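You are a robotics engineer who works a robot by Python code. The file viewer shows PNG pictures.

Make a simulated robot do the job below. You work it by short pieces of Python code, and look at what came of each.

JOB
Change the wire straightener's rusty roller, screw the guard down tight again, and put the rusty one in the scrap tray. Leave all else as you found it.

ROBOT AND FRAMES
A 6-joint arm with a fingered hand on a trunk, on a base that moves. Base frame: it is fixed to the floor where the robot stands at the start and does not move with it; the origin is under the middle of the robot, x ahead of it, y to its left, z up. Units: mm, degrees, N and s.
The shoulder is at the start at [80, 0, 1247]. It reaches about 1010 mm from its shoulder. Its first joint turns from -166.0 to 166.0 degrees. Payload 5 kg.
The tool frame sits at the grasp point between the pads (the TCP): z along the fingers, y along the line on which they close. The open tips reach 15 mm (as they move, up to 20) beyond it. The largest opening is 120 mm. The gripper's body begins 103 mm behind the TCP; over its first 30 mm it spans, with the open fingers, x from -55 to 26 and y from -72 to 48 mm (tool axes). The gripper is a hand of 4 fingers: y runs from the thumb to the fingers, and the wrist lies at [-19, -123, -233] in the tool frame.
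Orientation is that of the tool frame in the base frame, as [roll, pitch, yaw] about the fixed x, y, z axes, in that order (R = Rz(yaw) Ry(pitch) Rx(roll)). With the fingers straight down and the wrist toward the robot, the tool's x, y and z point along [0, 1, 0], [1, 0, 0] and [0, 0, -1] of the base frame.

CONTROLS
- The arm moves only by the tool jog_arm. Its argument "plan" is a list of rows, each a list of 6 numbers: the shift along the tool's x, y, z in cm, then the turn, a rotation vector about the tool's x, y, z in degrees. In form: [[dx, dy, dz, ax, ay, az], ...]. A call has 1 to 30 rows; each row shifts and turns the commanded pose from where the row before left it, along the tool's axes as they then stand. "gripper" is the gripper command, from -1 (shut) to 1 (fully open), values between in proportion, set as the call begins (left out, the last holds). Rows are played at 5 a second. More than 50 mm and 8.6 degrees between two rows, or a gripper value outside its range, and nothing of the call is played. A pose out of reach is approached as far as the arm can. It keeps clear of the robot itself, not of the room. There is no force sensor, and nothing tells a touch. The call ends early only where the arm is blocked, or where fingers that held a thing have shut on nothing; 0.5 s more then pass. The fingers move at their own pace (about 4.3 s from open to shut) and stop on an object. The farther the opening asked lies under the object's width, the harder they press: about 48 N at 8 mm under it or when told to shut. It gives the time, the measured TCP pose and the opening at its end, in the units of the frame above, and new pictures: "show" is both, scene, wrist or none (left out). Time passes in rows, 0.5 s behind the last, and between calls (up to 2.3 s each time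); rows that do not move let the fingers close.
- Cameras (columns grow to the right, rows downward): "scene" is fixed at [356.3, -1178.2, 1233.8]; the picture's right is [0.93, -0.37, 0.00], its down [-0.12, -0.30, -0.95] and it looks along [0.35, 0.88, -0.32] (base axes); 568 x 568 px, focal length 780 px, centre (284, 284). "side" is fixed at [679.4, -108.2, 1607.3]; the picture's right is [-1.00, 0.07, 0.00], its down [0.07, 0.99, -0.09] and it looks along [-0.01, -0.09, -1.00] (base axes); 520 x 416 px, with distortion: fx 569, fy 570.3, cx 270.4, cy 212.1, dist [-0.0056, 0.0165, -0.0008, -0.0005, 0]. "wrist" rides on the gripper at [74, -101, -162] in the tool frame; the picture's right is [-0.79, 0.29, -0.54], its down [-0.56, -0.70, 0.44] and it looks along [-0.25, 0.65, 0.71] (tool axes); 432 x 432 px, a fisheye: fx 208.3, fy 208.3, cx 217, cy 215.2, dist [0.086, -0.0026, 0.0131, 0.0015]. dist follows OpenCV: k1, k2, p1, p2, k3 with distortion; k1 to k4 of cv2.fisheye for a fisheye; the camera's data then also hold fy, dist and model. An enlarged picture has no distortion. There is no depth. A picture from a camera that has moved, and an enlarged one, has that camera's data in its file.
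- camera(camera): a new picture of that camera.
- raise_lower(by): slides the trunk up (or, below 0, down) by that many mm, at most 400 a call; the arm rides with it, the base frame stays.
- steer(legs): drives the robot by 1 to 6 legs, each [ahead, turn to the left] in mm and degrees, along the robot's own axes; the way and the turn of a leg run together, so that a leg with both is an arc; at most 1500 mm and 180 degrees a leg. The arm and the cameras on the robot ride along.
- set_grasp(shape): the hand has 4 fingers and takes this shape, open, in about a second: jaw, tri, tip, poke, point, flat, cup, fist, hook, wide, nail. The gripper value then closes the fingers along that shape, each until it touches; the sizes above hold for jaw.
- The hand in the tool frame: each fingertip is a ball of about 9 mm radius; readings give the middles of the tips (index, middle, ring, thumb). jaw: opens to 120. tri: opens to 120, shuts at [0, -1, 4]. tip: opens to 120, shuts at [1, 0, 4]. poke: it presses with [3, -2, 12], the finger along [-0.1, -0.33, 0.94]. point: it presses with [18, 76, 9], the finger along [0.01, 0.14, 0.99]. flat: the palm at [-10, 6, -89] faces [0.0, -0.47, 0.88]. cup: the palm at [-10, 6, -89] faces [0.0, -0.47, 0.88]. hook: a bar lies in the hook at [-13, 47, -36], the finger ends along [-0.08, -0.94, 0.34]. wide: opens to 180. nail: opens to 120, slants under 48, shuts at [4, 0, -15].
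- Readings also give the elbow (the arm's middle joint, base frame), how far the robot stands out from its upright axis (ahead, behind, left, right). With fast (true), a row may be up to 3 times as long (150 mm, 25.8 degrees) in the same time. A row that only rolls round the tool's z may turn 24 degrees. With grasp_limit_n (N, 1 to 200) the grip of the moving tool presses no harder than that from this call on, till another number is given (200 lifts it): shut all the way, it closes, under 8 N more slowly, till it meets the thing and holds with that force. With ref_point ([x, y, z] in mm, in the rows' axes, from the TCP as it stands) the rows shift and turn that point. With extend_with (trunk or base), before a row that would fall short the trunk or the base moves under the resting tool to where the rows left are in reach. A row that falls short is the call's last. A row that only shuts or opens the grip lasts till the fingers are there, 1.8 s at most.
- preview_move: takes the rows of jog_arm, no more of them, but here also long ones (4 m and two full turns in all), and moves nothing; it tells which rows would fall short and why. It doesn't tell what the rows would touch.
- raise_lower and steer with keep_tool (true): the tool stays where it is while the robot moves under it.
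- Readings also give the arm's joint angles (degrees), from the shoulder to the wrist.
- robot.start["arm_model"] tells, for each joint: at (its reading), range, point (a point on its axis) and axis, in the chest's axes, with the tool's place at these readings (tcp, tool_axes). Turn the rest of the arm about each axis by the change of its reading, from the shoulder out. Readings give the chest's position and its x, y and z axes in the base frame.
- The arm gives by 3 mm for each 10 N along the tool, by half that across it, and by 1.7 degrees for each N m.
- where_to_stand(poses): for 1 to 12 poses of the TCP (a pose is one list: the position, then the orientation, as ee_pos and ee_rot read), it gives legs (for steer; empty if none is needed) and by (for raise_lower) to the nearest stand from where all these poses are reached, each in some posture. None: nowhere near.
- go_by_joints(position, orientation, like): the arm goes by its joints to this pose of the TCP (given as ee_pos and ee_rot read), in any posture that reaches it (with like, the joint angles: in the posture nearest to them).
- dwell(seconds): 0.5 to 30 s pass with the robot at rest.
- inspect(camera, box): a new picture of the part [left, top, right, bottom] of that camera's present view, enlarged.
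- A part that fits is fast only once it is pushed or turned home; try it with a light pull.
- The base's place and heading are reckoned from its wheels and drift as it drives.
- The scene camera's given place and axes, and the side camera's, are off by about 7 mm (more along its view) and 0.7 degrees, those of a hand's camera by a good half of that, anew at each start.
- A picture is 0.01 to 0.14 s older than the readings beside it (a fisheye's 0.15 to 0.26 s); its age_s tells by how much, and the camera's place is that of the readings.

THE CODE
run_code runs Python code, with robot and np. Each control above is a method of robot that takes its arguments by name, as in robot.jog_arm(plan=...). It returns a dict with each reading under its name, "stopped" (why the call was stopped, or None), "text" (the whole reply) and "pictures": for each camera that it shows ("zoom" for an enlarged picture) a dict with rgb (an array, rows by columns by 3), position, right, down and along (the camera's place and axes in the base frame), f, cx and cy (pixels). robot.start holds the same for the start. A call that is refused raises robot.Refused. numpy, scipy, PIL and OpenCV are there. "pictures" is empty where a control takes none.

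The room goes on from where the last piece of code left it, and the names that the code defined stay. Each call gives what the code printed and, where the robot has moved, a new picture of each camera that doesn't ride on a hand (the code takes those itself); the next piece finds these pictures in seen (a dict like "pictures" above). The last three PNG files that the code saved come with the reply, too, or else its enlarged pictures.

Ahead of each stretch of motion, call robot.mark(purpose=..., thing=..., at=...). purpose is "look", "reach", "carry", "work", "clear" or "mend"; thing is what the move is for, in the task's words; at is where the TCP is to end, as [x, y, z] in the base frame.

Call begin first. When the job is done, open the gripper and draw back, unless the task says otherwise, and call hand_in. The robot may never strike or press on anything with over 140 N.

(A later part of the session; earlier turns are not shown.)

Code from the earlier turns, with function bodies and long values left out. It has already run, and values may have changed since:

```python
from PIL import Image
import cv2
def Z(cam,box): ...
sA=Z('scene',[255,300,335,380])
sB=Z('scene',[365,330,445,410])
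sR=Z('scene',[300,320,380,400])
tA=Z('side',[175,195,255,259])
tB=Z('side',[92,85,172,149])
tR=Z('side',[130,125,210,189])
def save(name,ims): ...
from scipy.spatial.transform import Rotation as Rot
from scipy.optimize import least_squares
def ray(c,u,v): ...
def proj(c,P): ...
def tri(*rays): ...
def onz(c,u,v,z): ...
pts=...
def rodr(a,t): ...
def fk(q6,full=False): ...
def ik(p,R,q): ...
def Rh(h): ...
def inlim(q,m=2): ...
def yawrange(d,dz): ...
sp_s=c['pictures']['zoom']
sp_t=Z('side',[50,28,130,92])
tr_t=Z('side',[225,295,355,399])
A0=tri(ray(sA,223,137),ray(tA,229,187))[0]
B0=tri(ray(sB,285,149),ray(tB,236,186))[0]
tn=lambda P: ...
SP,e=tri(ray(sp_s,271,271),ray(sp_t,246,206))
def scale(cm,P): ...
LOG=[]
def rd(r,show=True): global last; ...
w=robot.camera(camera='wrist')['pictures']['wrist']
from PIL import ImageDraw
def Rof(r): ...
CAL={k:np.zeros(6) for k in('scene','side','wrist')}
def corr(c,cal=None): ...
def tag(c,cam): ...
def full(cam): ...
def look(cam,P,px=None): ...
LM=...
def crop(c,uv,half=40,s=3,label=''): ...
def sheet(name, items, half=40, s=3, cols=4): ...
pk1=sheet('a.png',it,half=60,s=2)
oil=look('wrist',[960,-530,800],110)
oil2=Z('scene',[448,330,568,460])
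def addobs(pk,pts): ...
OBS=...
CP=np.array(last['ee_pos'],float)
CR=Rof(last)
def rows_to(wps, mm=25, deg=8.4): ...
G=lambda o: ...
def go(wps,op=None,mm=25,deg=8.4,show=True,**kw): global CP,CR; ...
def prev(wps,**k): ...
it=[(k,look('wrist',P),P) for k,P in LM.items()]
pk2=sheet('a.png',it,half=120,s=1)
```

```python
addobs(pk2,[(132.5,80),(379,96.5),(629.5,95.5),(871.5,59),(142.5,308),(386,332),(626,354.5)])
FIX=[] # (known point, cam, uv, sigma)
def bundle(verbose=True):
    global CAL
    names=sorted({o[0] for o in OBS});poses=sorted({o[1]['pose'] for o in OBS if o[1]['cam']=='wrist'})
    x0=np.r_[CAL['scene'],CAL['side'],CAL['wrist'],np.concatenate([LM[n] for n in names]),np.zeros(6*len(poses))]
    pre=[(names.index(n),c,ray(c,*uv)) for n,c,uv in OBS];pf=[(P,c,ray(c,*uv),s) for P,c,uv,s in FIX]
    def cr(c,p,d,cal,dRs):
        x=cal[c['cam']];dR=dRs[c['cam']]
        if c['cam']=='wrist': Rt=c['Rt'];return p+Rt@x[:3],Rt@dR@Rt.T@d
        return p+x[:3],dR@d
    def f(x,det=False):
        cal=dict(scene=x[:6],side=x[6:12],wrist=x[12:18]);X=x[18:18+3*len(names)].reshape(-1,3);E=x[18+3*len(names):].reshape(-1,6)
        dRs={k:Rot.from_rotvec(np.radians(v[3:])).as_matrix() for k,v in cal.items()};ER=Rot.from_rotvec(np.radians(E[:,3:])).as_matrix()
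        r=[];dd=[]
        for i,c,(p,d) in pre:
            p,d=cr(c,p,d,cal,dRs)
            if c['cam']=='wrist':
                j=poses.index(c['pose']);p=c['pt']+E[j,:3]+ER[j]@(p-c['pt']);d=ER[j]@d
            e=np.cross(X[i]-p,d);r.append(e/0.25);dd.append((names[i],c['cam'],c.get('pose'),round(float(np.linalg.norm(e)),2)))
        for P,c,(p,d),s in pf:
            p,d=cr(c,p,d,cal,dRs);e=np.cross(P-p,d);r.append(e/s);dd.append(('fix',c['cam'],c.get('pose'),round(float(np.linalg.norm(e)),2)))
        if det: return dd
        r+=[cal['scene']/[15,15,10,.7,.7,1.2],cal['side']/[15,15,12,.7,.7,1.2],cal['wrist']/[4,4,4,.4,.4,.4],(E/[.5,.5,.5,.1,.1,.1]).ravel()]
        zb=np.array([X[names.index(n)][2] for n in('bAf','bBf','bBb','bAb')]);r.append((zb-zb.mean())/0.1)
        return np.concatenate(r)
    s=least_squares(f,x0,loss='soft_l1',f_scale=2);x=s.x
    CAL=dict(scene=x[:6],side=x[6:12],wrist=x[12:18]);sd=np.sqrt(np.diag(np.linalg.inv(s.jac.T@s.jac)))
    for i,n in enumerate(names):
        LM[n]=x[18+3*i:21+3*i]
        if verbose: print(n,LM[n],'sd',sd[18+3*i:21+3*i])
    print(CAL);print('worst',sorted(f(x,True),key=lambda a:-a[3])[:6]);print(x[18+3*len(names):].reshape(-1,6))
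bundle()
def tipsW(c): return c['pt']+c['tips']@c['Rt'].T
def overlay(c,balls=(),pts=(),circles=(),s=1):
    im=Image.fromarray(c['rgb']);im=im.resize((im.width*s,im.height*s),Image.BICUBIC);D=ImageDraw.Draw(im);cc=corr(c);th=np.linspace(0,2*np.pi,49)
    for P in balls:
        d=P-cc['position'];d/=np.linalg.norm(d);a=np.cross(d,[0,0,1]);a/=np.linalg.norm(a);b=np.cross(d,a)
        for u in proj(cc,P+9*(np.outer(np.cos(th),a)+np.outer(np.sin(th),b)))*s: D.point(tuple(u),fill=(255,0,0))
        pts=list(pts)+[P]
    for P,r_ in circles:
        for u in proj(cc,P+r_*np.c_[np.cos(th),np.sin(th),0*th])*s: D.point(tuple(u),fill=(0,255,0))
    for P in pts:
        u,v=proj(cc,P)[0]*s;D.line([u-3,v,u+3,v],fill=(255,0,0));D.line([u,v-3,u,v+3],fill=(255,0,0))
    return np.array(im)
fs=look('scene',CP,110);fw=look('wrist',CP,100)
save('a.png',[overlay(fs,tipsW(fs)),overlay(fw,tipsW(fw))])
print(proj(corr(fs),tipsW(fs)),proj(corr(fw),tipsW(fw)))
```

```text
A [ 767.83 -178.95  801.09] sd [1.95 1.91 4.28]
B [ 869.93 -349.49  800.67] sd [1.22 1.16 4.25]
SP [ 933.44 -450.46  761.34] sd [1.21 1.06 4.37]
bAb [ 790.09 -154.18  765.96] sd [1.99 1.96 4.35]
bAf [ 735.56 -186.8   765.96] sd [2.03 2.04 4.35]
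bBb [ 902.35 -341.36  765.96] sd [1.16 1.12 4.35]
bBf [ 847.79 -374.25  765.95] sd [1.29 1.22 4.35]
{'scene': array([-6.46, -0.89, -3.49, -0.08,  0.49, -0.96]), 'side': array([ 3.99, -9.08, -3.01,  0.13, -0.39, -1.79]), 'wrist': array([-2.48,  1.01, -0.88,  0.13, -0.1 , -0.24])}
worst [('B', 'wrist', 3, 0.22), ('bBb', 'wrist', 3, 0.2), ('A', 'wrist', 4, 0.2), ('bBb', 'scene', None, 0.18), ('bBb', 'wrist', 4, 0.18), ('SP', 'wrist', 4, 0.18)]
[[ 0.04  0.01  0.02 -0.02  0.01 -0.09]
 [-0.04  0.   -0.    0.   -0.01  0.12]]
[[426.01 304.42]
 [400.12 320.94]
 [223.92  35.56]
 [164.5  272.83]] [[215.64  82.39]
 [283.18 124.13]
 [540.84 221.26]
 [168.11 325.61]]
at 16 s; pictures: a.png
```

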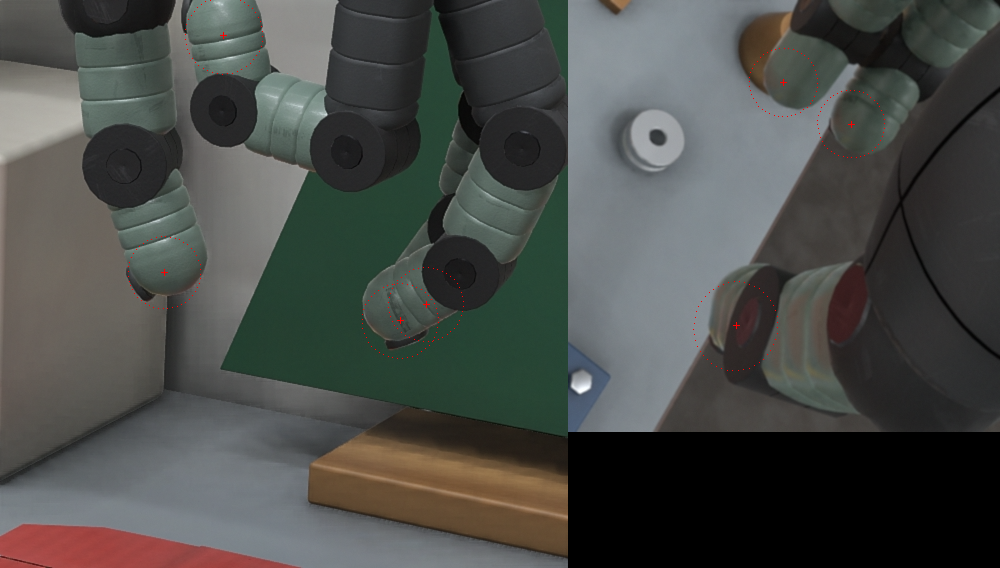

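```python
T=tipsW(fs)
FIX+=[(T[3],fs,(169,258),.8),(T[1],fs,(400,306),.8),(T[0],fw,(228,75),.5),(T[1],fw,(295,121),.5)]
bundle()
B=LM['B'].copy()
robot.mark(purpose='reach',thing='right guard nut',at=list(B))
go([(B+[0,0,30],-125)],mm=25)
it=[(k,look('wrist',P),P) for k,P in LM.items()]
pk3=sheet('a.png',it,half=60,s=2)
fs=look('scene',CP,95);fw=look('wrist',CP-[0,0,15],100)
save('b.png',[overlay(fs,tipsW(fs)),overlay(fw,tipsW(fw))])
print(proj(corr(fs),tipsW(fs)),proj(corr(fw),tipsW(fw)))
```

```text
A [ 767.63 -178.54  796.72] sd [1.44 1.52 1.02]
B [ 870.   -348.92  796.37] sd [0.63 0.8  0.93]
SP [ 933.74 -449.86  757.03] sd [0.78 0.73 1.1 ]
bAb [ 789.86 -153.76  761.61] sd [1.56 1.52 1.06]
bAf [ 735.37 -186.47  761.61] sd [1.44 1.65 1.06]
bBb [ 902.46 -340.77  761.61] sd [0.7  0.8  1.06]
bBf [ 847.91 -373.74  761.61] sd [0.64 0.86 1.04]
{'scene': array([-6.65, -0.8 , -6.38, -0.15,  0.49, -0.94]), 'side': array([ 3.42, -8.52, -7.4 ,  0.11, -0.41, -1.7 ]), 'wrist': array([-1.69,  0.37,  3.46,  0.07, -0.14, -0.34])}
worst [('fix', 'scene', 4, 0.64), ('fix', 'scene', 4, 0.54), ('fix', 'wrist', 4, 0.53), ('fix', 'wrist', 4, 0.47), ('B', 'wrist', 3, 0.24), ('A', 'wrist', 4, 0.22)]
[[ 0.19  0.03  0.11  0.   -0.02 -0.11]
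 [-0.22  0.   -0.03  0.01  0.01  0.12]]
t 17.8 stop None pos [871.0, -349.4, 827.1] rot [179.7, -0.3, -34.8] open 45.7 
 tips [[10.8, 32.1, 5.2], [-11.0, 32.1, 3.6], [-33.0, -7.9, -66.7], [0.5, -31.8, 2.7]] 
 q [8.4, 25.6, 0.0, 57.9, -26.8, -109.9, 132.8] chest [314.7, -367.1, 1487.1] base [315.3, -366.3, 19.6]
 rows 9 cmd [ 870.   -348.92  826.37] err [ 1.   -0.48  0.73] rot err(tool) [-0.3  0.3 -0.2]
[[327.01 361.12]
 [226.24 347.05]
 [151.62 -21.47]
 [298.04 240.59]] [[241.67  65.04]
 [309.39 107.58]
 [579.99 203.29]
 [197.03 309.5 ]]
at 18 s; pictures: scene, side, a.png, b.png
```

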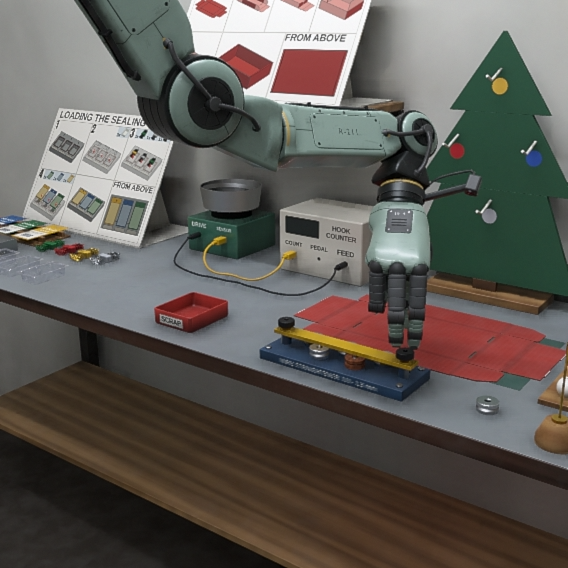

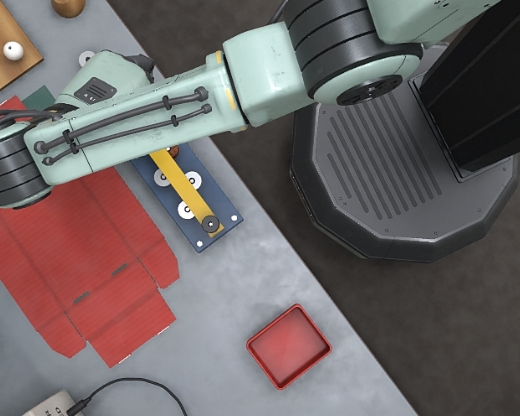

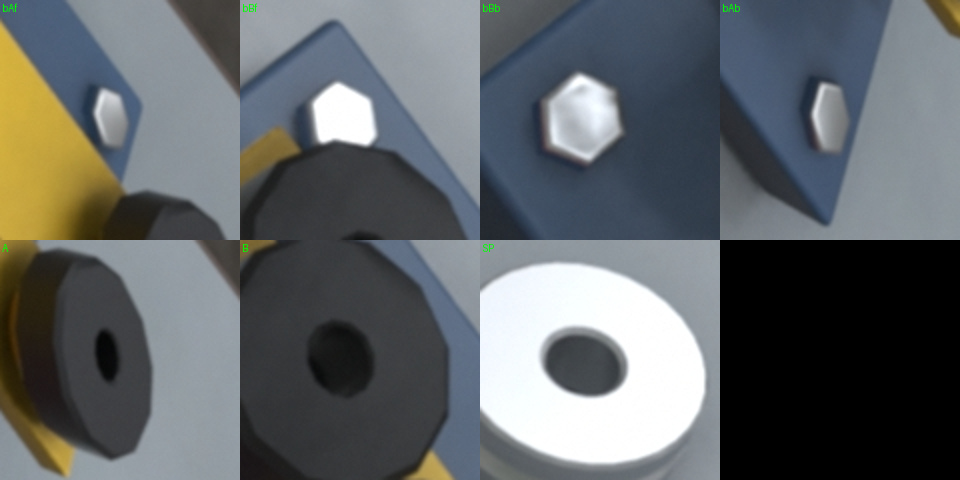

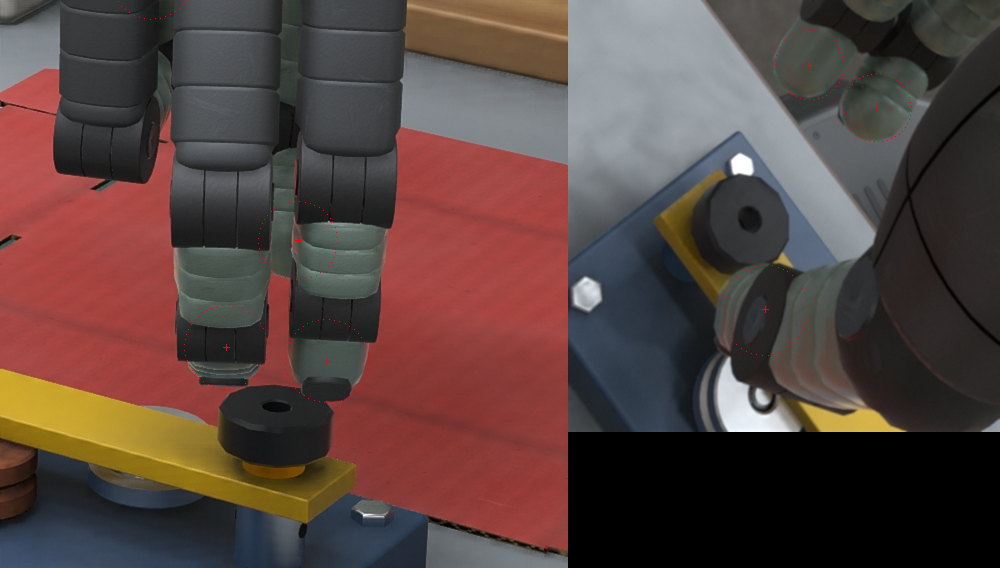

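```python
addobs(pk3,[(111.5,118),(343,119),(583,117.5),(831,117.5),(107,355),(341.5,358.5),(584,361)])
T=tipsW(fs);FIX+=[(T[0],fs,(328,360),.8),(T[1],fs,(224,345),.8)]
bundle()
B=LM['B'].copy();A=LM['A'].copy()
tv=(B-A);tv[2]=0;L=np.linalg.norm(tv);tv/=L;nv=np.array([-tv[1],tv[0],0]);print(L,np.degrees(np.arctan2(nv[1],nv[0])))
tn=lambda P:np.array([(P-A)@tv,(P-A)@nv,P[2]])
W=lambda t,n,z:np.r_[(A+t*tv+n*nv)[:2],z]
for k,(c1,p1,c2,p2) in pts.items(): print(k,tn(tri(ray(corr(c1),*p1),ray(corr(c2),*p2))[0]))
print(tn(LM['SP']))
dz=lambda z:np.array([0,0,z])
o1=overlay(sB,circles=[(B,3.5),(B-dz(1),13),(B-dz(10),13),(B-dz(15.5),7)],s=2)[180:600,380:800]
o2=overlay(sp_s,circles=[(LM['SP'],4.5),(LM['SP']-dz(1),14.5),(LM['SP']-dz(14),14.5)],s=2)[400:820,340:760]
save('a.png',[o1,o2])
```

```text
A [ 767.55 -178.57  795.67] sd [1.25 1.02 0.65]
B [ 870.33 -349.16  795.59] sd [0.45 0.47 0.57]
SP [ 934.38 -450.25  756.14] sd [0.61 0.52 0.67]
bAb [ 789.79 -153.7   760.7 ] sd [1.37 0.98 0.64]
bAf [ 735.23 -186.56  760.68] sd [1.23 1.14 0.64]
bBb [ 902.89 -341.03  760.7 ] sd [0.5  0.49 0.64]
bBf [ 848.25 -374.09  760.7 ] sd [0.43 0.51 0.63]
{'scene': array([-9.14, -2.25, -3.88, -0.28,  0.48, -1.01]), 'side': array([ 2.64, -8.41, -6.63,  0.11, -0.44, -1.63]), 'wrist': array([-2.02,  0.17,  3.28,  0.03, -0.13, -0.38])}
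worst [('fix', 'scene', 4, 0.78), ('fix', 'wrist', 4, 0.69), ('fix', 'scene', 5, 0.63), ('fix', 'wrist', 4, 0.55), ('fix', 'scene', 4, 0.35), ('bBb', 'wrist', 3, 0.28)]
[[ 0.21 -0.12  0.15 -0.03 -0.02 -0.08]
 [ 0.07  0.11 -0.32  0.03 -0.02  0.14]
 [-0.5   0.27  0.55 -0.01  0.01 -0.03]]
199.16112670703245 31.068658948608824
nutA [  0.06  -0.06 795.83]
nutB [199.08   0.09 795.66]
rust [129.31 -14.8  773.52]
r2 [ 69.64 -14.61 773.4 ]
boltAf [ -9.91 -31.64 760.49]
boltBf [209.07 -31.78 760.71]
boltBb [209.    31.99 760.67]
cornAf [-19.85 -41.26 756.57]
cornBf [218.39 -41.45 756.85]
cornBb [218.59  41.96 756.66]
gAf [-14.98 -11.46 780.09]
gBf [213.88 -11.43 780.12]
gBb [213.56  11.91 780.8 ]
[318.81   2.7  756.14]
at 18 s; pictures: a.png
```

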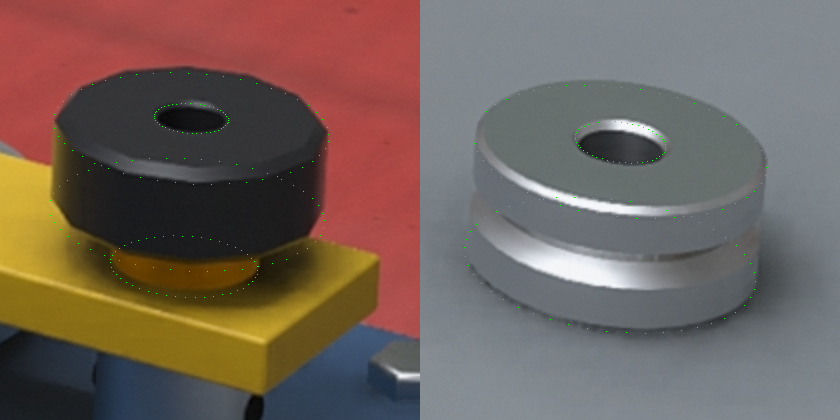

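```python
CP=CP+np.array([.95,-.5,.8])
OFF=np.array([0,1.5,0])
def at(P,h,off=None): return np.array(P,float)-Rh(h)@(OFF if off is None else off)
def arc(P,h0,h1,z0,z1,step=8.4):
    n=int(np.ceil(abs(h1-h0)/step));return [(at([P[0],P[1],z0+(z1-z0)*i/n],h0+(h1-h0)*i/n),h0+(h1-h0)*i/n,50,step+.05) for i in range(1,n+1)]
def grip(op,n=1,show=True,**kw): return rd(robot.jog_arm(plan=[[0]*6]*n,gripper=G(op),**kw),show)
def pair(P,name='a.png',circles=(),wpx=72):
    fs=look('scene',P,95);fw=look('wrist',P,wpx)
    save(name,[overlay(fs,pts=tipsW(fs),circles=circles),overlay(fw,pts=tipsW(fw),circles=circles)]);return fs,fw
go([(at([B[0],B[1],795.8],-125),-125)],mm=12)
grip(0,grasp_limit_n=20)
g0=pair(B,circles=[(B,3.5)])
```

```text
t 18.9 stop None pos [870.0, -347.0, 796.2] rot [179.7, -0.2, -34.7] open 45.7 
 tips [[10.8, 32.1, 5.2], [-11.0, 32.1, 3.6], [-33.0, -7.9, -66.7], [0.5, -31.8, 2.7]] 
 q [8.2, 27.5, 0.0, 49.4, -25.8, -103.9, 135.9] chest [314.5, -367.1, 1487.1] base [315.3, -366.3, 19.6]
 rows 3 cmd [ 871.19 -347.93  795.8 ] err [-1.19  0.93  0.4 ] rot err(tool) [-0.3  0.2 -0.3]
t 21.0 stop None pos [869.0, -347.9, 796.2] rot [179.7, -0.2, -34.7] open 18.1 
 tips [[12.2, 15.9, 4.7], [-10.8, 15.9, 3.6], [-33.3, -8.2, -73.4], [-0.3, -19.1, 3.1]] 
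 q [8.2, 27.4, 0.0, 49.3, -25.9, -103.9, 135.9] chest [314.1, -367.4, 1487.1] base [315.2, -366.3, 19.6]
at 21 s; pictures: scene, side, a.png
```

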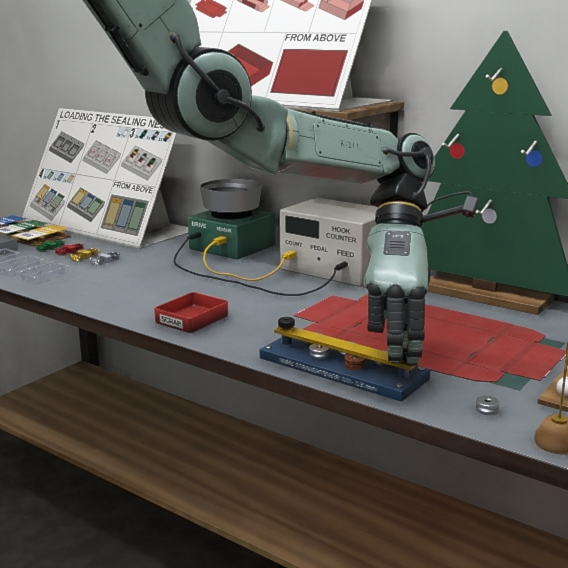

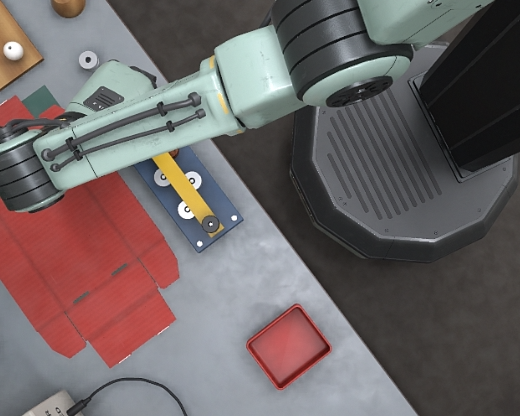

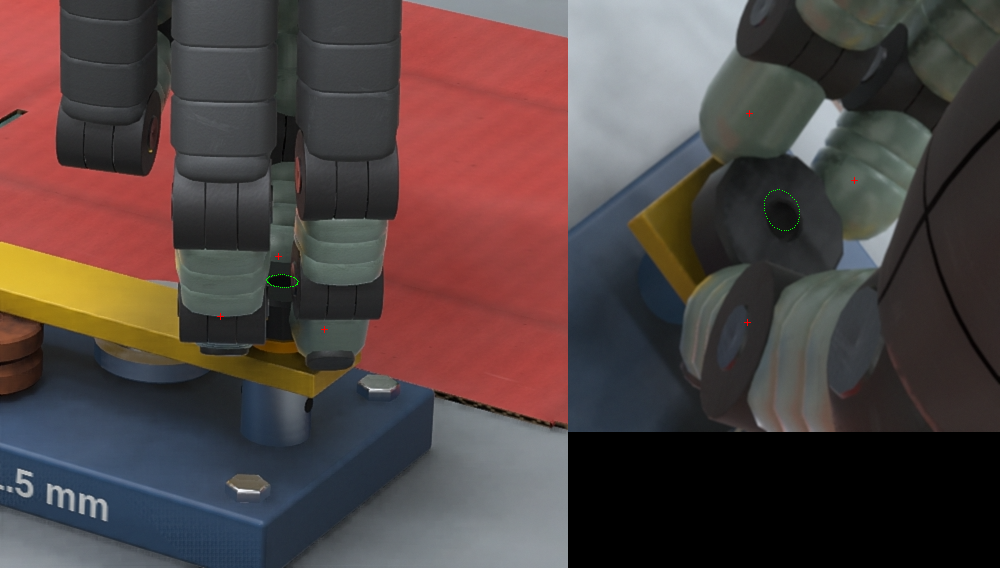

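```python
CP=CP-np.array([.7,-.3,0])
OFF=np.array([.5,.4,0])
robot.mark(purpose='work',thing='right guard nut (unscrew)',at=[B[0],B[1],797])
go(arc(B,-125,-20,795.8,796.3))
g1=pair(B,circles=[(B,3.5)])
```

```text
t 24.0 stop None pos [868.8, -349.2, 797.1] rot [-179.9, 0.3, 70.3] open 16.6 
 tips [[12.2, 15.9, 4.7], [-11.0, 15.3, 4.3], [-33.2, -5.4, -78.5], [0.3, -19.9, 2.5]] 
 q [17.2, -2.7, 0.0, 91.0, -16.3, -54.6, 27.4] chest [313.9, -367.0, 1487.1] base [315.2, -366.3, 19.6]
 rows 13 cmd [ 869.78 -349.49  796.3 ] err [-0.98  0.29  0.8 ] rot err(tool) [ 0.1 -0.3 -0.3]
at 24 s; pictures: scene, side, a.png
```

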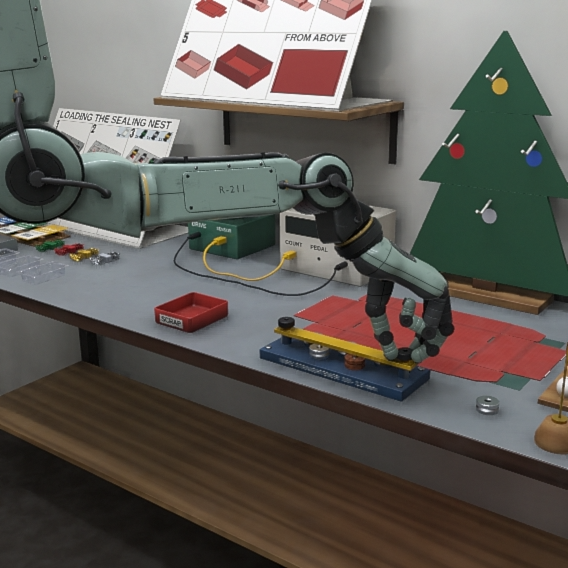

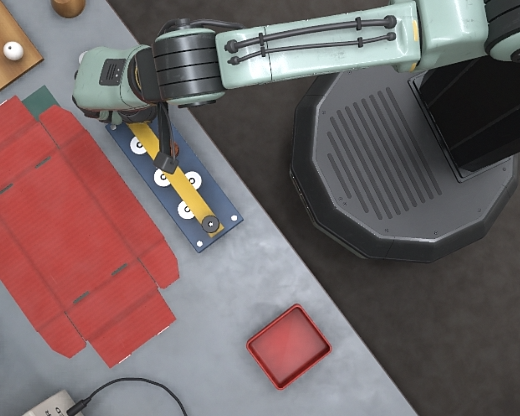

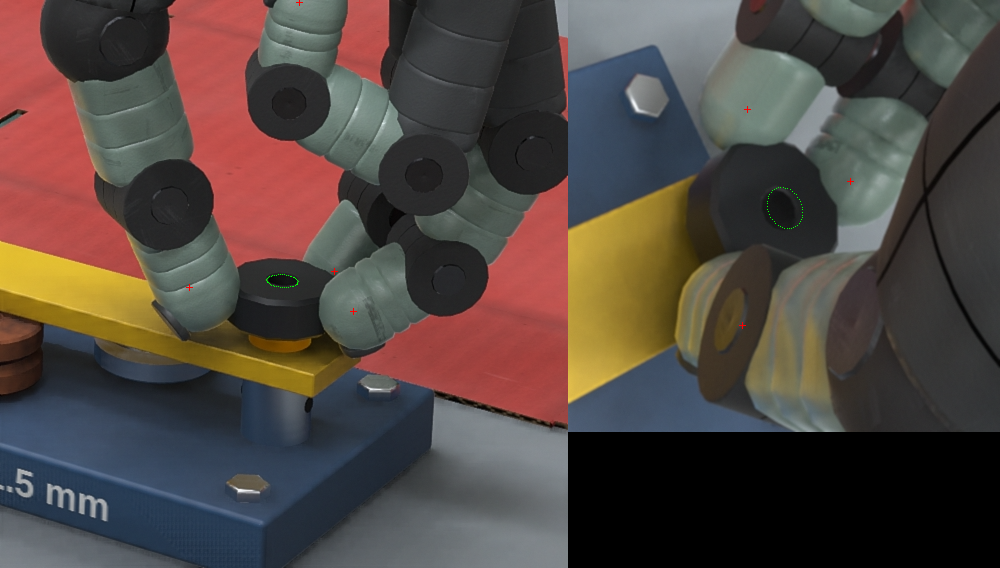

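```python
def rect(c,P,half=18,s=10,ex=None,gain=1.0,gam=1.0):
    ex=tv if ex is None else ex;ey=np.cross([0,0,1],ex);n=int(2*half*s)
    g=(np.arange(n)+.5)/s-half;X,Y=np.meshgrid(g,-g)
    uv=(proj(corr(c),np.array(P)+X.reshape(-1,1)*ex+Y.reshape(-1,1)*ey)-.5).astype(np.float32)
    im=cv2.remap(c['rgb'],uv[:,0].reshape(n,n),uv[:,1].reshape(n,n),cv2.INTER_CUBIC)
    im=np.clip(255*(im/255.)**gam*gain,0,255).astype(np.uint8)
    cv2.drawMarker(im,(n//2,n//2),(255,0,0),cv2.MARKER_CROSS,10,1);return im
def elev(c,P,half=20,s=10,gain=1.,gam=1.):
    cc=corr(c);d=np.array(P)-cc['position'];d[2]=0;d/=np.linalg.norm(d);ex=np.cross(d,[0,0,1]);n=int(2*half*s)
    g=(np.arange(n)+.5)/s-half;X,Y=np.meshgrid(g,-g)
    uv=(proj(cc,np.array(P)+X.reshape(-1,1)*ex+Y.reshape(-1,1)*np.array([0,0,1.]))-.5).astype(np.float32)
    im=cv2.remap(c['rgb'],uv[:,0].reshape(n,n),uv[:,1].reshape(n,n),cv2.INTER_CUBIC)
    im=np.clip(255*(im/255.)**gam*gain,0,255).astype(np.uint8)
    cv2.drawMarker(im,(n//2,n//2),(255,0,0),cv2.MARKER_CROSS,10,1);return im
save('a.png',[rect(c,B,16,gain=2.2) for c in (tB,g0[1],g1[1])])
save('b.png',[elev(c,B,16,gain=2) for c in (sB,g0[0],g1[0])])
```

```text
at 24 s; pictures: a.png, b.png
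```

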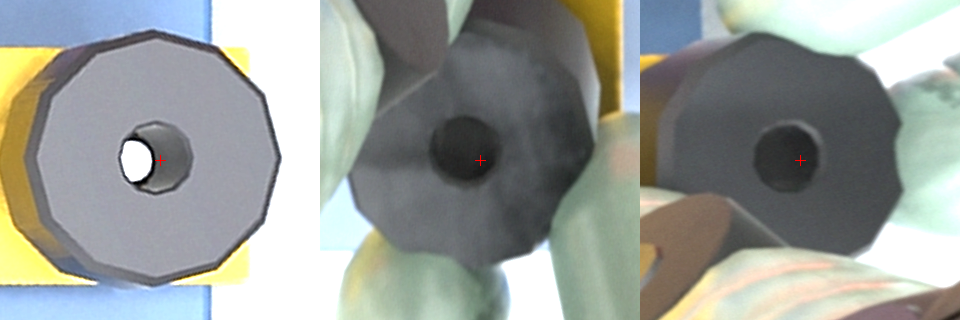

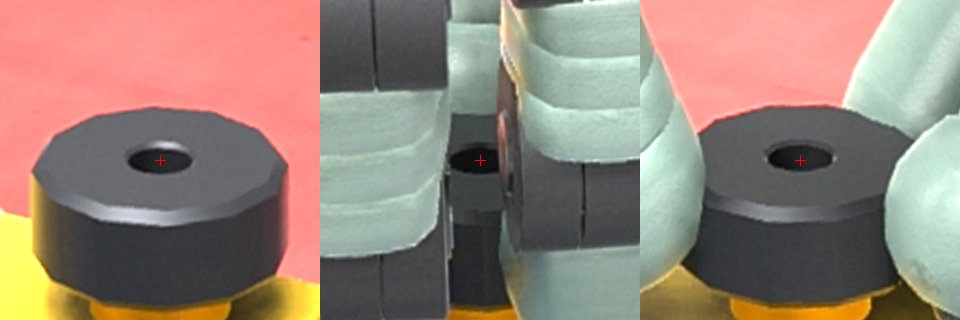

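```python
prev(arc(B,-20,130,796.3,797.6))
go(arc(B,-20,130,796.3,797.6))
g2=pair(B,circles=[(B,3.5)])
save('b.png',[elev(g2[0],B,16,gain=2),rect(g2[1],B,16,gain=2.2)])
it=[(k,look('wrist',P),P) for k,P in LM.items()]
pk4=sheet('c.png',it,half=60,s=2)
```

```text
every row is in reach
fingertips at the last pose, as now bent (base frame): [[851.0, -345.0, 793.0], [870.0, -331.0, 794.0], [899.0, -332.0, 876.0], [884.0, -365.0, 795.0]]
t 28.1 stop None pos [869.3, -349.2, 796.7] rot [-179.9, 0.1, -139.9] open 16.4 
 tips [[12.2, 15.9, 4.7], [-10.7, 16.4, 4.9], [-33.2, -5.4, -78.5], [-0.5, -19.3, 3.3]] 
 q [28.5, 37.2, 0.0, 32.1, 23.5, -98.3, -141.7] chest [314.2, -367.1, 1487.0] base [315.2, -366.3, 19.6]
 rows 18 cmd [ 870.97 -349.15  797.6 ] err [-1.67 -0.05 -0.9 ] rot err(tool) [ 0.1 -0.1 -0.1]
at 28 s; pictures: scene, side, a.png, b.png, c.png
```

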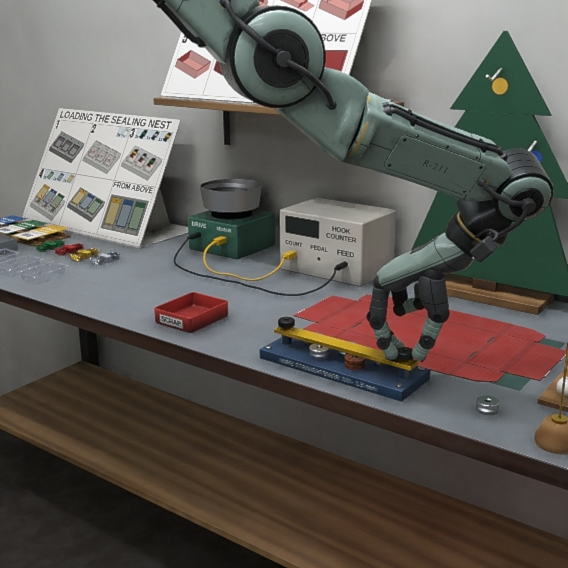

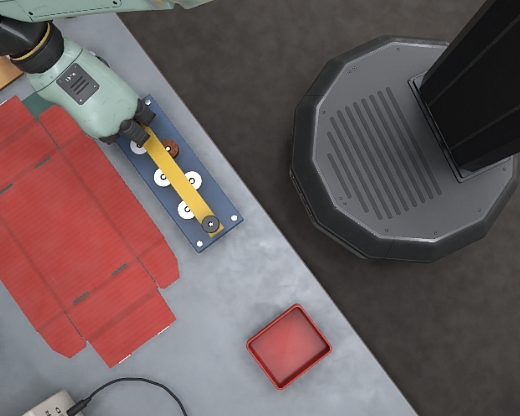

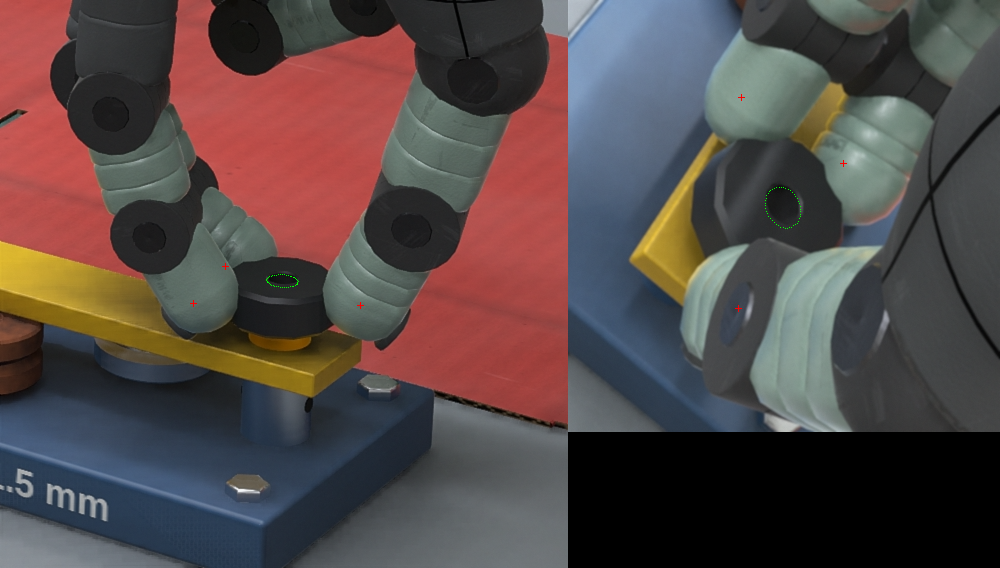

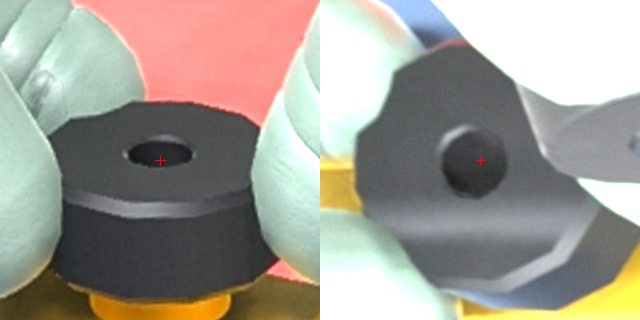

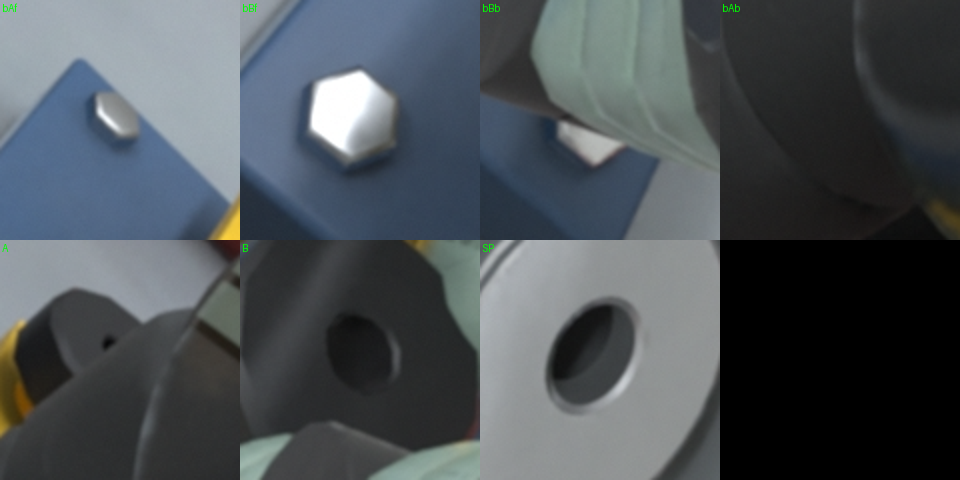

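```python
addobs(pk4,[(116.5,116),(353.5,116),(594,355.5)])
OBS.append(('bBb',g1[1],(648-568,95)))
bundle()
B=LM['B'].copy();A=LM['A'].copy()
OFF=np.zeros(3)
def roll(P,h0,h1,z0,z1,step=14):
    s=np.sign(h1-h0);zm=(z0+z1)/2;p=lambda z:np.array([P[0],P[1],z])
    n=int(np.ceil((abs(h1-h0)-16)/step))
    return [(p(zm),h0+8*s,50,8.5)]+[(p(zm),h,50,24) for h in np.linspace(h0+8*s,h1-8*s,n+1)[1:]]+[(p(z1),h1,50,8.5)]
TURN={'B':255,'A':0}
grip(40,show=False)
go(roll(B,130,-140,797.2,796.2,18))
grip(0,grasp_limit_n=12)
go(roll(B,-140,130,796.6,798.6));TURN['B']+=270
g3=pair(B,circles=[(B,3.5)])
save('b.png',[elev(g3[0],B,16,gain=2),rect(g3[1],B+dz(TURN['B']/360),16,gain=2.2)])
```

```text
A [ 766.71 -178.32  795.33] sd [1.05 0.81 0.61]
B [ 870.02 -348.99  795.27] sd [0.3  0.32 0.54]
SP [ 934.36 -450.07  755.66] sd [0.56 0.48 0.63]
bAb [ 788.92 -153.3   760.28] sd [1.16 0.76 0.58]
bAf [ 734.33 -186.34  760.26] sd [1.01 0.95 0.58]
bBb [ 902.6  -340.71  760.26] sd [0.32 0.35 0.58]
bBf [ 847.96 -373.95  760.28] sd [0.29 0.35 0.57]
{'scene': array([-7.08, -4.32, -2.02, -0.33,  0.58, -0.85]), 'side': array([ 1.87, -8.83, -5.24,  0.15, -0.41, -1.5 ]), 'wrist': array([-2.74,  0.22,  3.02,  0.08, -0.08, -0.5 ])}
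worst [('fix', 'wrist', 4, 0.88), ('fix', 'wrist', 4, 0.78), ('fix', 'scene', 4, 0.63), ('fix', 'scene', 5, 0.63), ('fix', 'scene', 5, 0.59), ('fix', 'scene', 4, 0.4)]
[[ 0.24 -0.03  0.22 -0.01 -0.03 -0.07]
 [ 0.02  0.41 -0.36  0.05 -0.02  0.13]
 [-0.36  0.37  0.43  0.    0.01 -0.04]
 [ 0.06 -0.79  0.34 -0.01 -0.01 -0.02]
 [ 0.09  0.12 -0.08 -0.   -0.01  0.01]]
t 34.0 stop None pos [869.3, -350.0, 796.0] rot [179.9, -0.3, -50.0] open 41.2 
 tips [[11.3, 29.4, 4.1], [-11.7, 29.5, 4.4], [-34.1, -8.6, -65.8], [-0.1, -29.5, 3.0]] 
 q [10.9, 32.8, 0.0, 40.0, -19.2, -104.8, 149.2] chest [314.3, -367.3, 1487.1] base [315.2, -366.3, 19.6]
 rows 17 cmd [ 870.02 -348.99  796.2 ] err [-0.72 -1.01 -0.2 ] rot err(tool) [-0.1  0.3  0. ]
t 36.1 stop None pos [869.7, -350.2, 796.4] rot [179.9, -0.1, -49.9] open 19.2 
 tips [[12.5, 14.8, 4.4], [-12.4, 17.5, 4.2], [-32.4, -7.6, -70.4], [-0.4, -21.2, 2.8]] 
 q [10.9, 33.0, 0.0, 39.8, -19.1, -104.7, 149.0] chest [314.5, -367.2, 1487.0] base [315.3, -366.3, 19.6]
t 41.1 stop None pos [867.8, -350.5, 797.3] rot [-179.9, 0.3, -139.3] open 17.5 
 tips [[10.5, 14.5, 5.0], [-11.6, 16.1, 3.9], [-32.5, -5.8, -77.7], [-1.2, -19.6, 2.7]] 
 q [28.5, 36.4, 0.0, 33.8, 23.3, -99.1, -142.0] chest [314.1, -367.4, 1487.0] base [315.2, -366.3, 19.6]
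 rows 21 cmd [ 870.02 -348.99  798.6 ] err [-2.22 -1.51 -1.3 ] rot err(tool) [ 0.1 -0.3 -0.7]
at 41 s; pictures: scene, side, a.png, b.png
```

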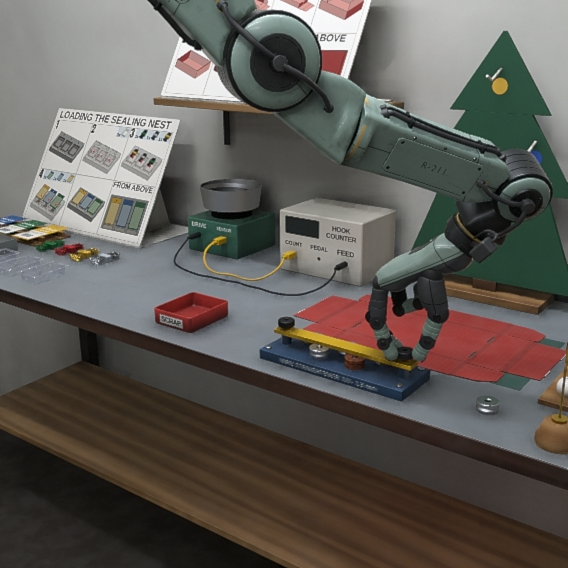

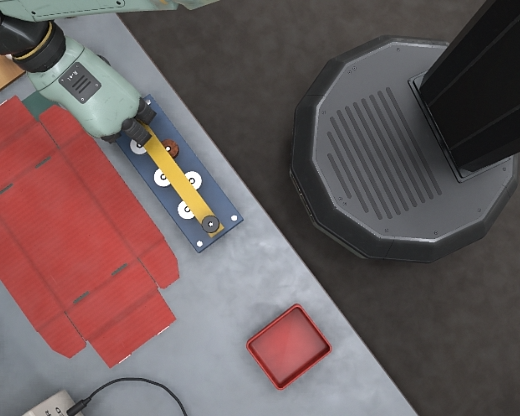

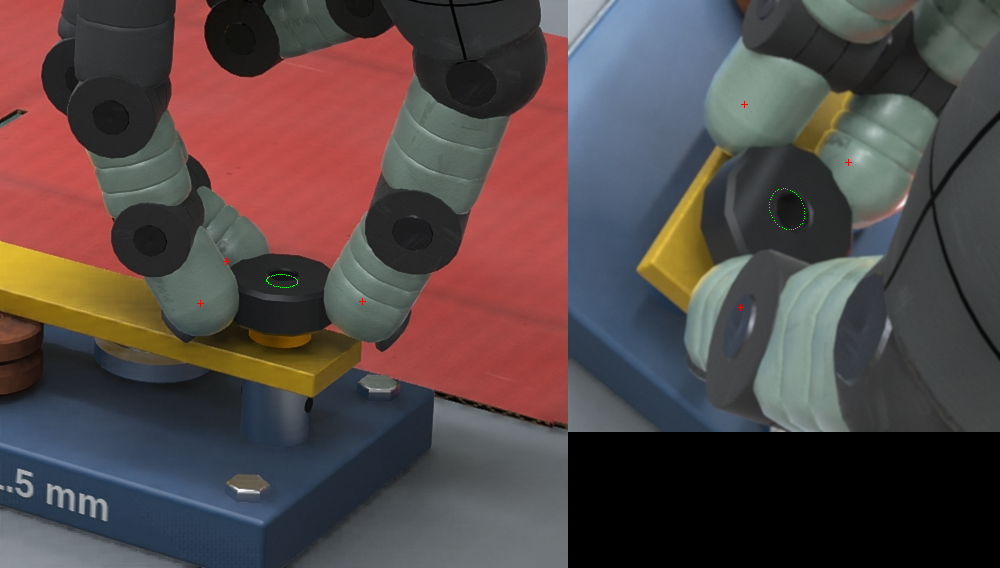

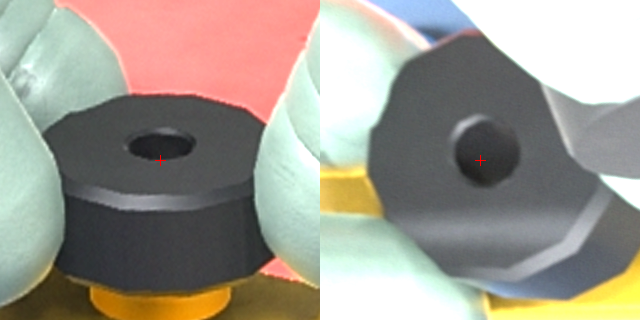

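```python
def rebase(g=0.7,gz=None):
    global CP,CR
    e=np.array(last['ee_pos'])-CP;CP=CP+e*np.array([g,g,g if gz is None else gz])
    CR=CR@Rot.from_rotvec(0.5*g*Rot.from_matrix(CR.T@Rof(last)).as_rotvec()).as_matrix()
grip(40);rebase()
go(roll(B,130,-140,797.5,797.0,18));rebase(.5)
grip(0,grasp_limit_n=12)
go(roll(B,-140,130,797.4,800.0));TURN['B']+=270
g4=pair(B,circles=[(B,3.5)])
save('b.png',[elev(g4[0],B,16,gain=2),rect(g4[1],B+dz(TURN['B']/360),16,gain=2.2)])
```

```text
t 42.5 stop None pos [870.9, -348.6, 799.8] rot [-179.9, 0.1, -139.6] open 41.8 
 tips [[10.1, 28.8, 5.0], [-11.4, 28.6, 4.8], [-32.6, -8.6, -65.5], [-0.1, -30.6, 2.5]] 
 q [28.5, 36.6, 0.0, 33.8, 23.5, -99.1, -141.6] chest [314.4, -367.2, 1487.1] base [315.3, -366.3, 19.6]
t 47.0 stop None pos [868.2, -350.1, 796.6] rot [179.9, -0.3, -49.7] open 41.9 
 tips [[10.1, 28.8, 5.0], [-11.4, 28.6, 4.8], [-32.7, -8.3, -65.3], [-0.1, -30.6, 2.5]] 
 q [10.9, 32.7, 0.0, 40.5, -19.1, -105.0, 148.9] chest [314.1, -366.9, 1487.1] base [315.2, -366.3, 19.6]
 rows 17 cmd [ 870.02 -348.99  797.  ] err [-1.82 -1.11 -0.4 ] rot err(tool) [-0.1  0.3 -0.3]
t 48.9 stop None pos [868.0, -350.1, 796.2] rot [179.9, -0.2, -49.7] open 17.3 
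 tips [[12.1, 15.0, 5.0], [-11.4, 15.6, 4.6], [-33.7, -8.6, -71.7], [0.5, -22.1, 2.6]] 
 q [10.9, 32.6, 0.0, 40.6, -19.0, -105.0, 148.8] chest [314.2, -367.1, 1487.1] base [315.2, -366.3, 19.6]
t 53.8 stop None pos [869.2, -349.3, 797.2] rot [179.7, 0.4, -140.1] open 17.3 
 tips [[11.8, 16.0, 4.8], [-12.1, 15.7, 4.9], [-32.9, -5.2, -78.0], [1.2, -20.6, 2.9]] 
 q [28.7, 36.8, 0.0, 32.8, 23.9, -98.7, -141.7] chest [313.9, -366.9, 1487.0] base [315.2, -366.3, 19.6]
 rows 21 cmd [ 870.02 -348.99  800.  ] err [-0.82 -0.31 -2.8 ] rot err(tool) [-0.3 -0.4  0.1]
at 54 s; pictures: scene, side, a.png, b.png
```

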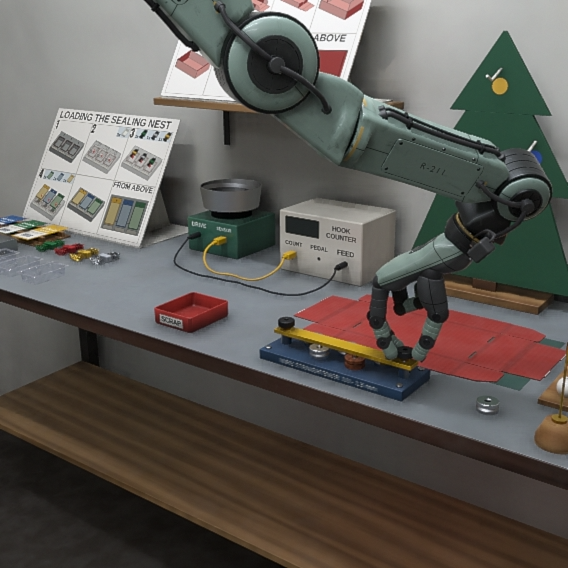

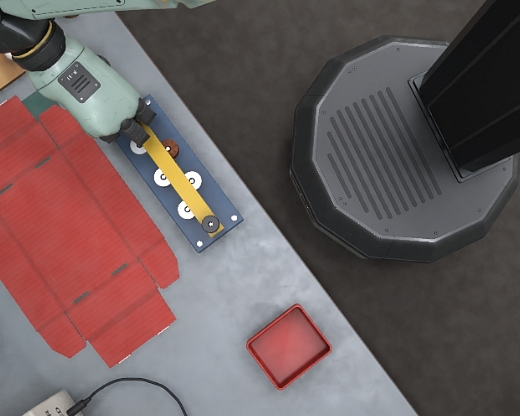

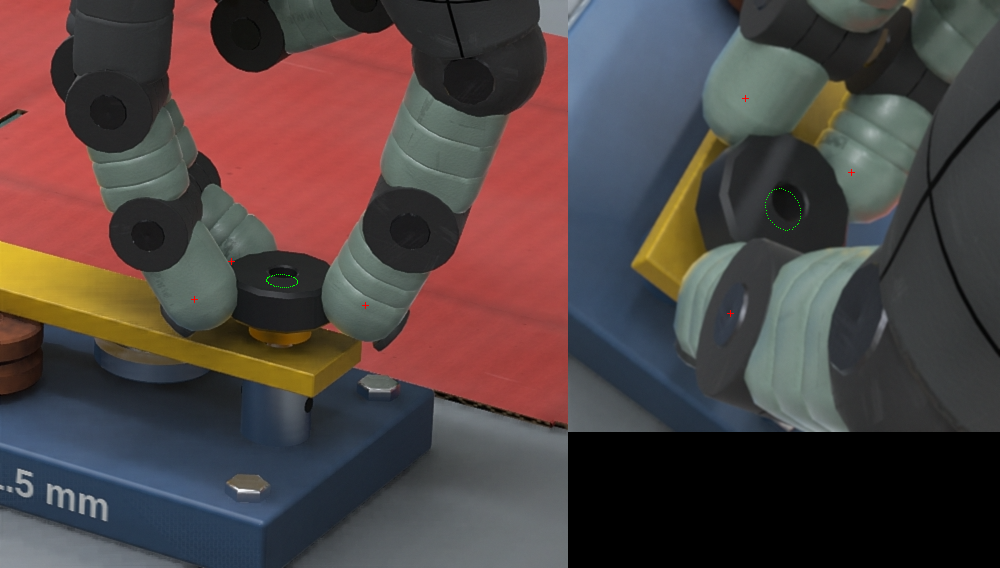

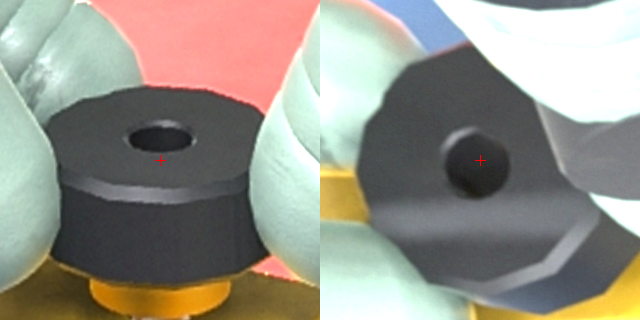

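```python
def hole(c,P,show=False):
    im=elev(c,P,8,10).astype(float).mean(2);im=cv2.GaussianBlur(im,(0,0),1.5)
    tm=cv2.GaussianBlur(elev(sB,B,8,10).astype(float).mean(2),(0,0),1.5)[80-26:80+26,80-45:80+45]
    m=cv2.matchTemplate(im.astype(np.float32),tm.astype(np.float32),cv2.TM_CCOEFF_NORMED);y,x=np.unravel_index(m.argmax(),m.shape)
    return (x+45-80)/10,-(y+26-80)/10,float(m.max())
for g in (g1,g2,g3,g4): print(hole(g[0],B))
rise=hole(g4[0],B)[1]
def unscrew(n):
    global rise,g5
    for i in range(n):
        z=795.3+rise
        grip(40,show=False)
        go(roll(B,130,-140,z+.5,z,18),show=False)
        grip(0,grasp_limit_n=12,show=False)
        go(roll(B,-140,130,z,z+2.5),show=False);TURN['B']+=270
        g5=pair(B,circles=[(B,3.5)]);h=hole(g5[0],B+dz(rise+.75));print(TURN,rise+.75,h,last['ee_pos'],last['opening'])
        rise+=.75+h[1]
        if abs(h[1])>.3 or abs(h[0])>.3 or h[2]<.7: break
    save('b.png',[elev(g5[0],B,20,gain=2),rect(g5[1],B+dz(rise),20,gain=2.2)])
unscrew(3)
```

```text
(np.float64(0.0), np.float64(0.4), 0.8694866299629211)
(np.float64(0.0), np.float64(0.7), 0.9286891222000122)
(np.float64(0.1), np.float64(1.5), 0.931105375289917)
(np.float64(0.0), np.float64(2.2), 0.9527754187583923)
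{'B': 1065, 'A': 0} 2.95 (np.float64(0.1), np.float64(0.0), 0.9221411943435669) [869.8, -350.1, 798.8] 19.5
{'B': 1335, 'A': 0} 3.7 (np.float64(0.0), np.float64(0.0), 0.9446964263916016) [870.4, -351.1, 800.1] 17.4
{'B': 1605, 'A': 0} 4.45 (np.float64(0.1), np.float64(0.9), 0.8790193200111389) [869.1, -349.9, 800.2] 17.5
at 92 s; pictures: scene, side, a.png, b.png
```

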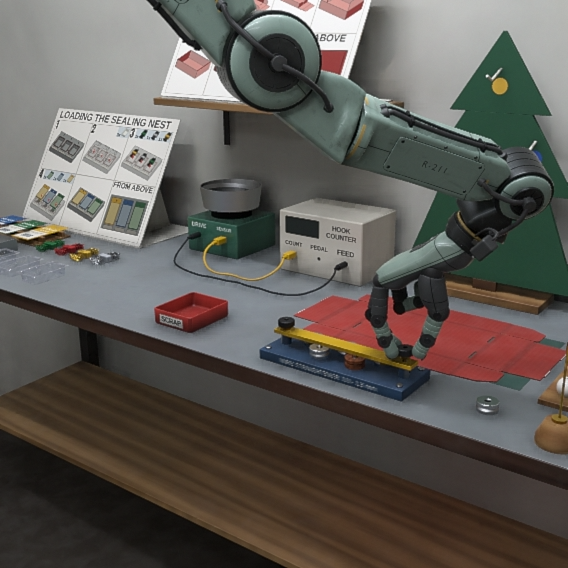

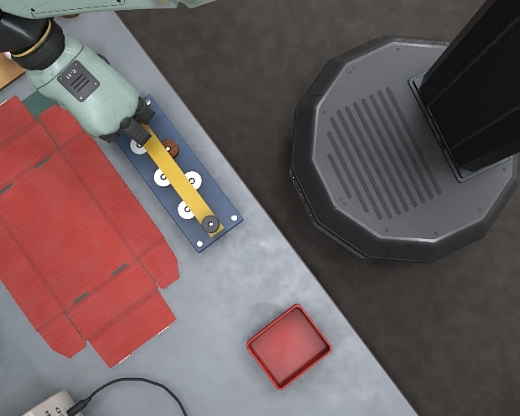

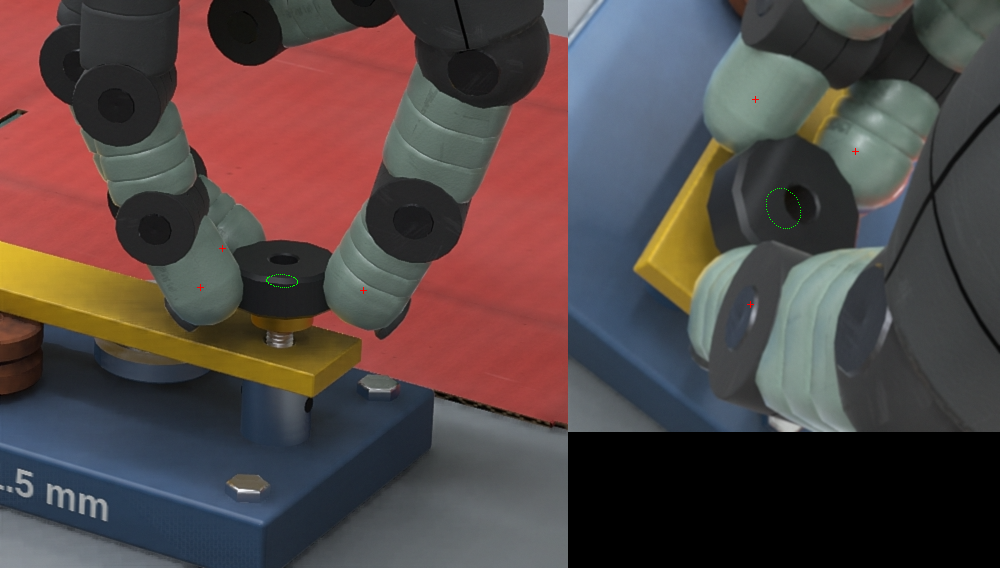

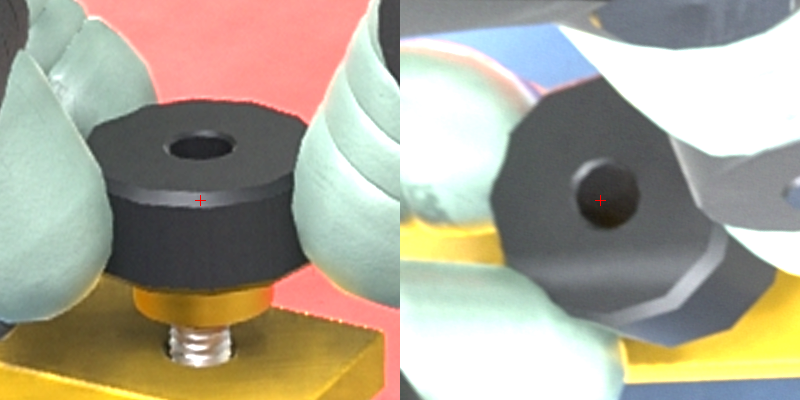

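```python
robot.mark(purpose='carry',thing='right guard nut',at=[B[0],B[1],818])
go([(CP+dz(5),130,2.5),(CP+dz(16),130,6)])
g6=pair(B+dz(10))
save('b.png',[elev(g6[0],B+dz(3),28,gain=1.6),rect(g6[1],B+dz(22),20,gain=2.2)])
```

```text
t 93.3 stop None pos [869.9, -350.2, 816.8] rot [179.6, 0.1, -139.6] open 16.3 
 tips [[11.0, 14.3, 4.8], [-10.4, 17.7, 4.0], [-33.7, -5.5, -78.1], [-1.5, -20.2, 2.7]] 
 q [28.6, 34.7, 0.0, 40.5, 24.1, -103.8, -139.5] chest [315.0, -367.8, 1486.4] base [315.3, -366.3, 19.6]
 rows 4 cmd [ 870.02 -348.99  817.5 ] err [-0.12 -1.21 -0.7 ] rot err(tool) [-0.4 -0.1 -0.4]
at 93 s; pictures: scene, side, a.png, b.png
```

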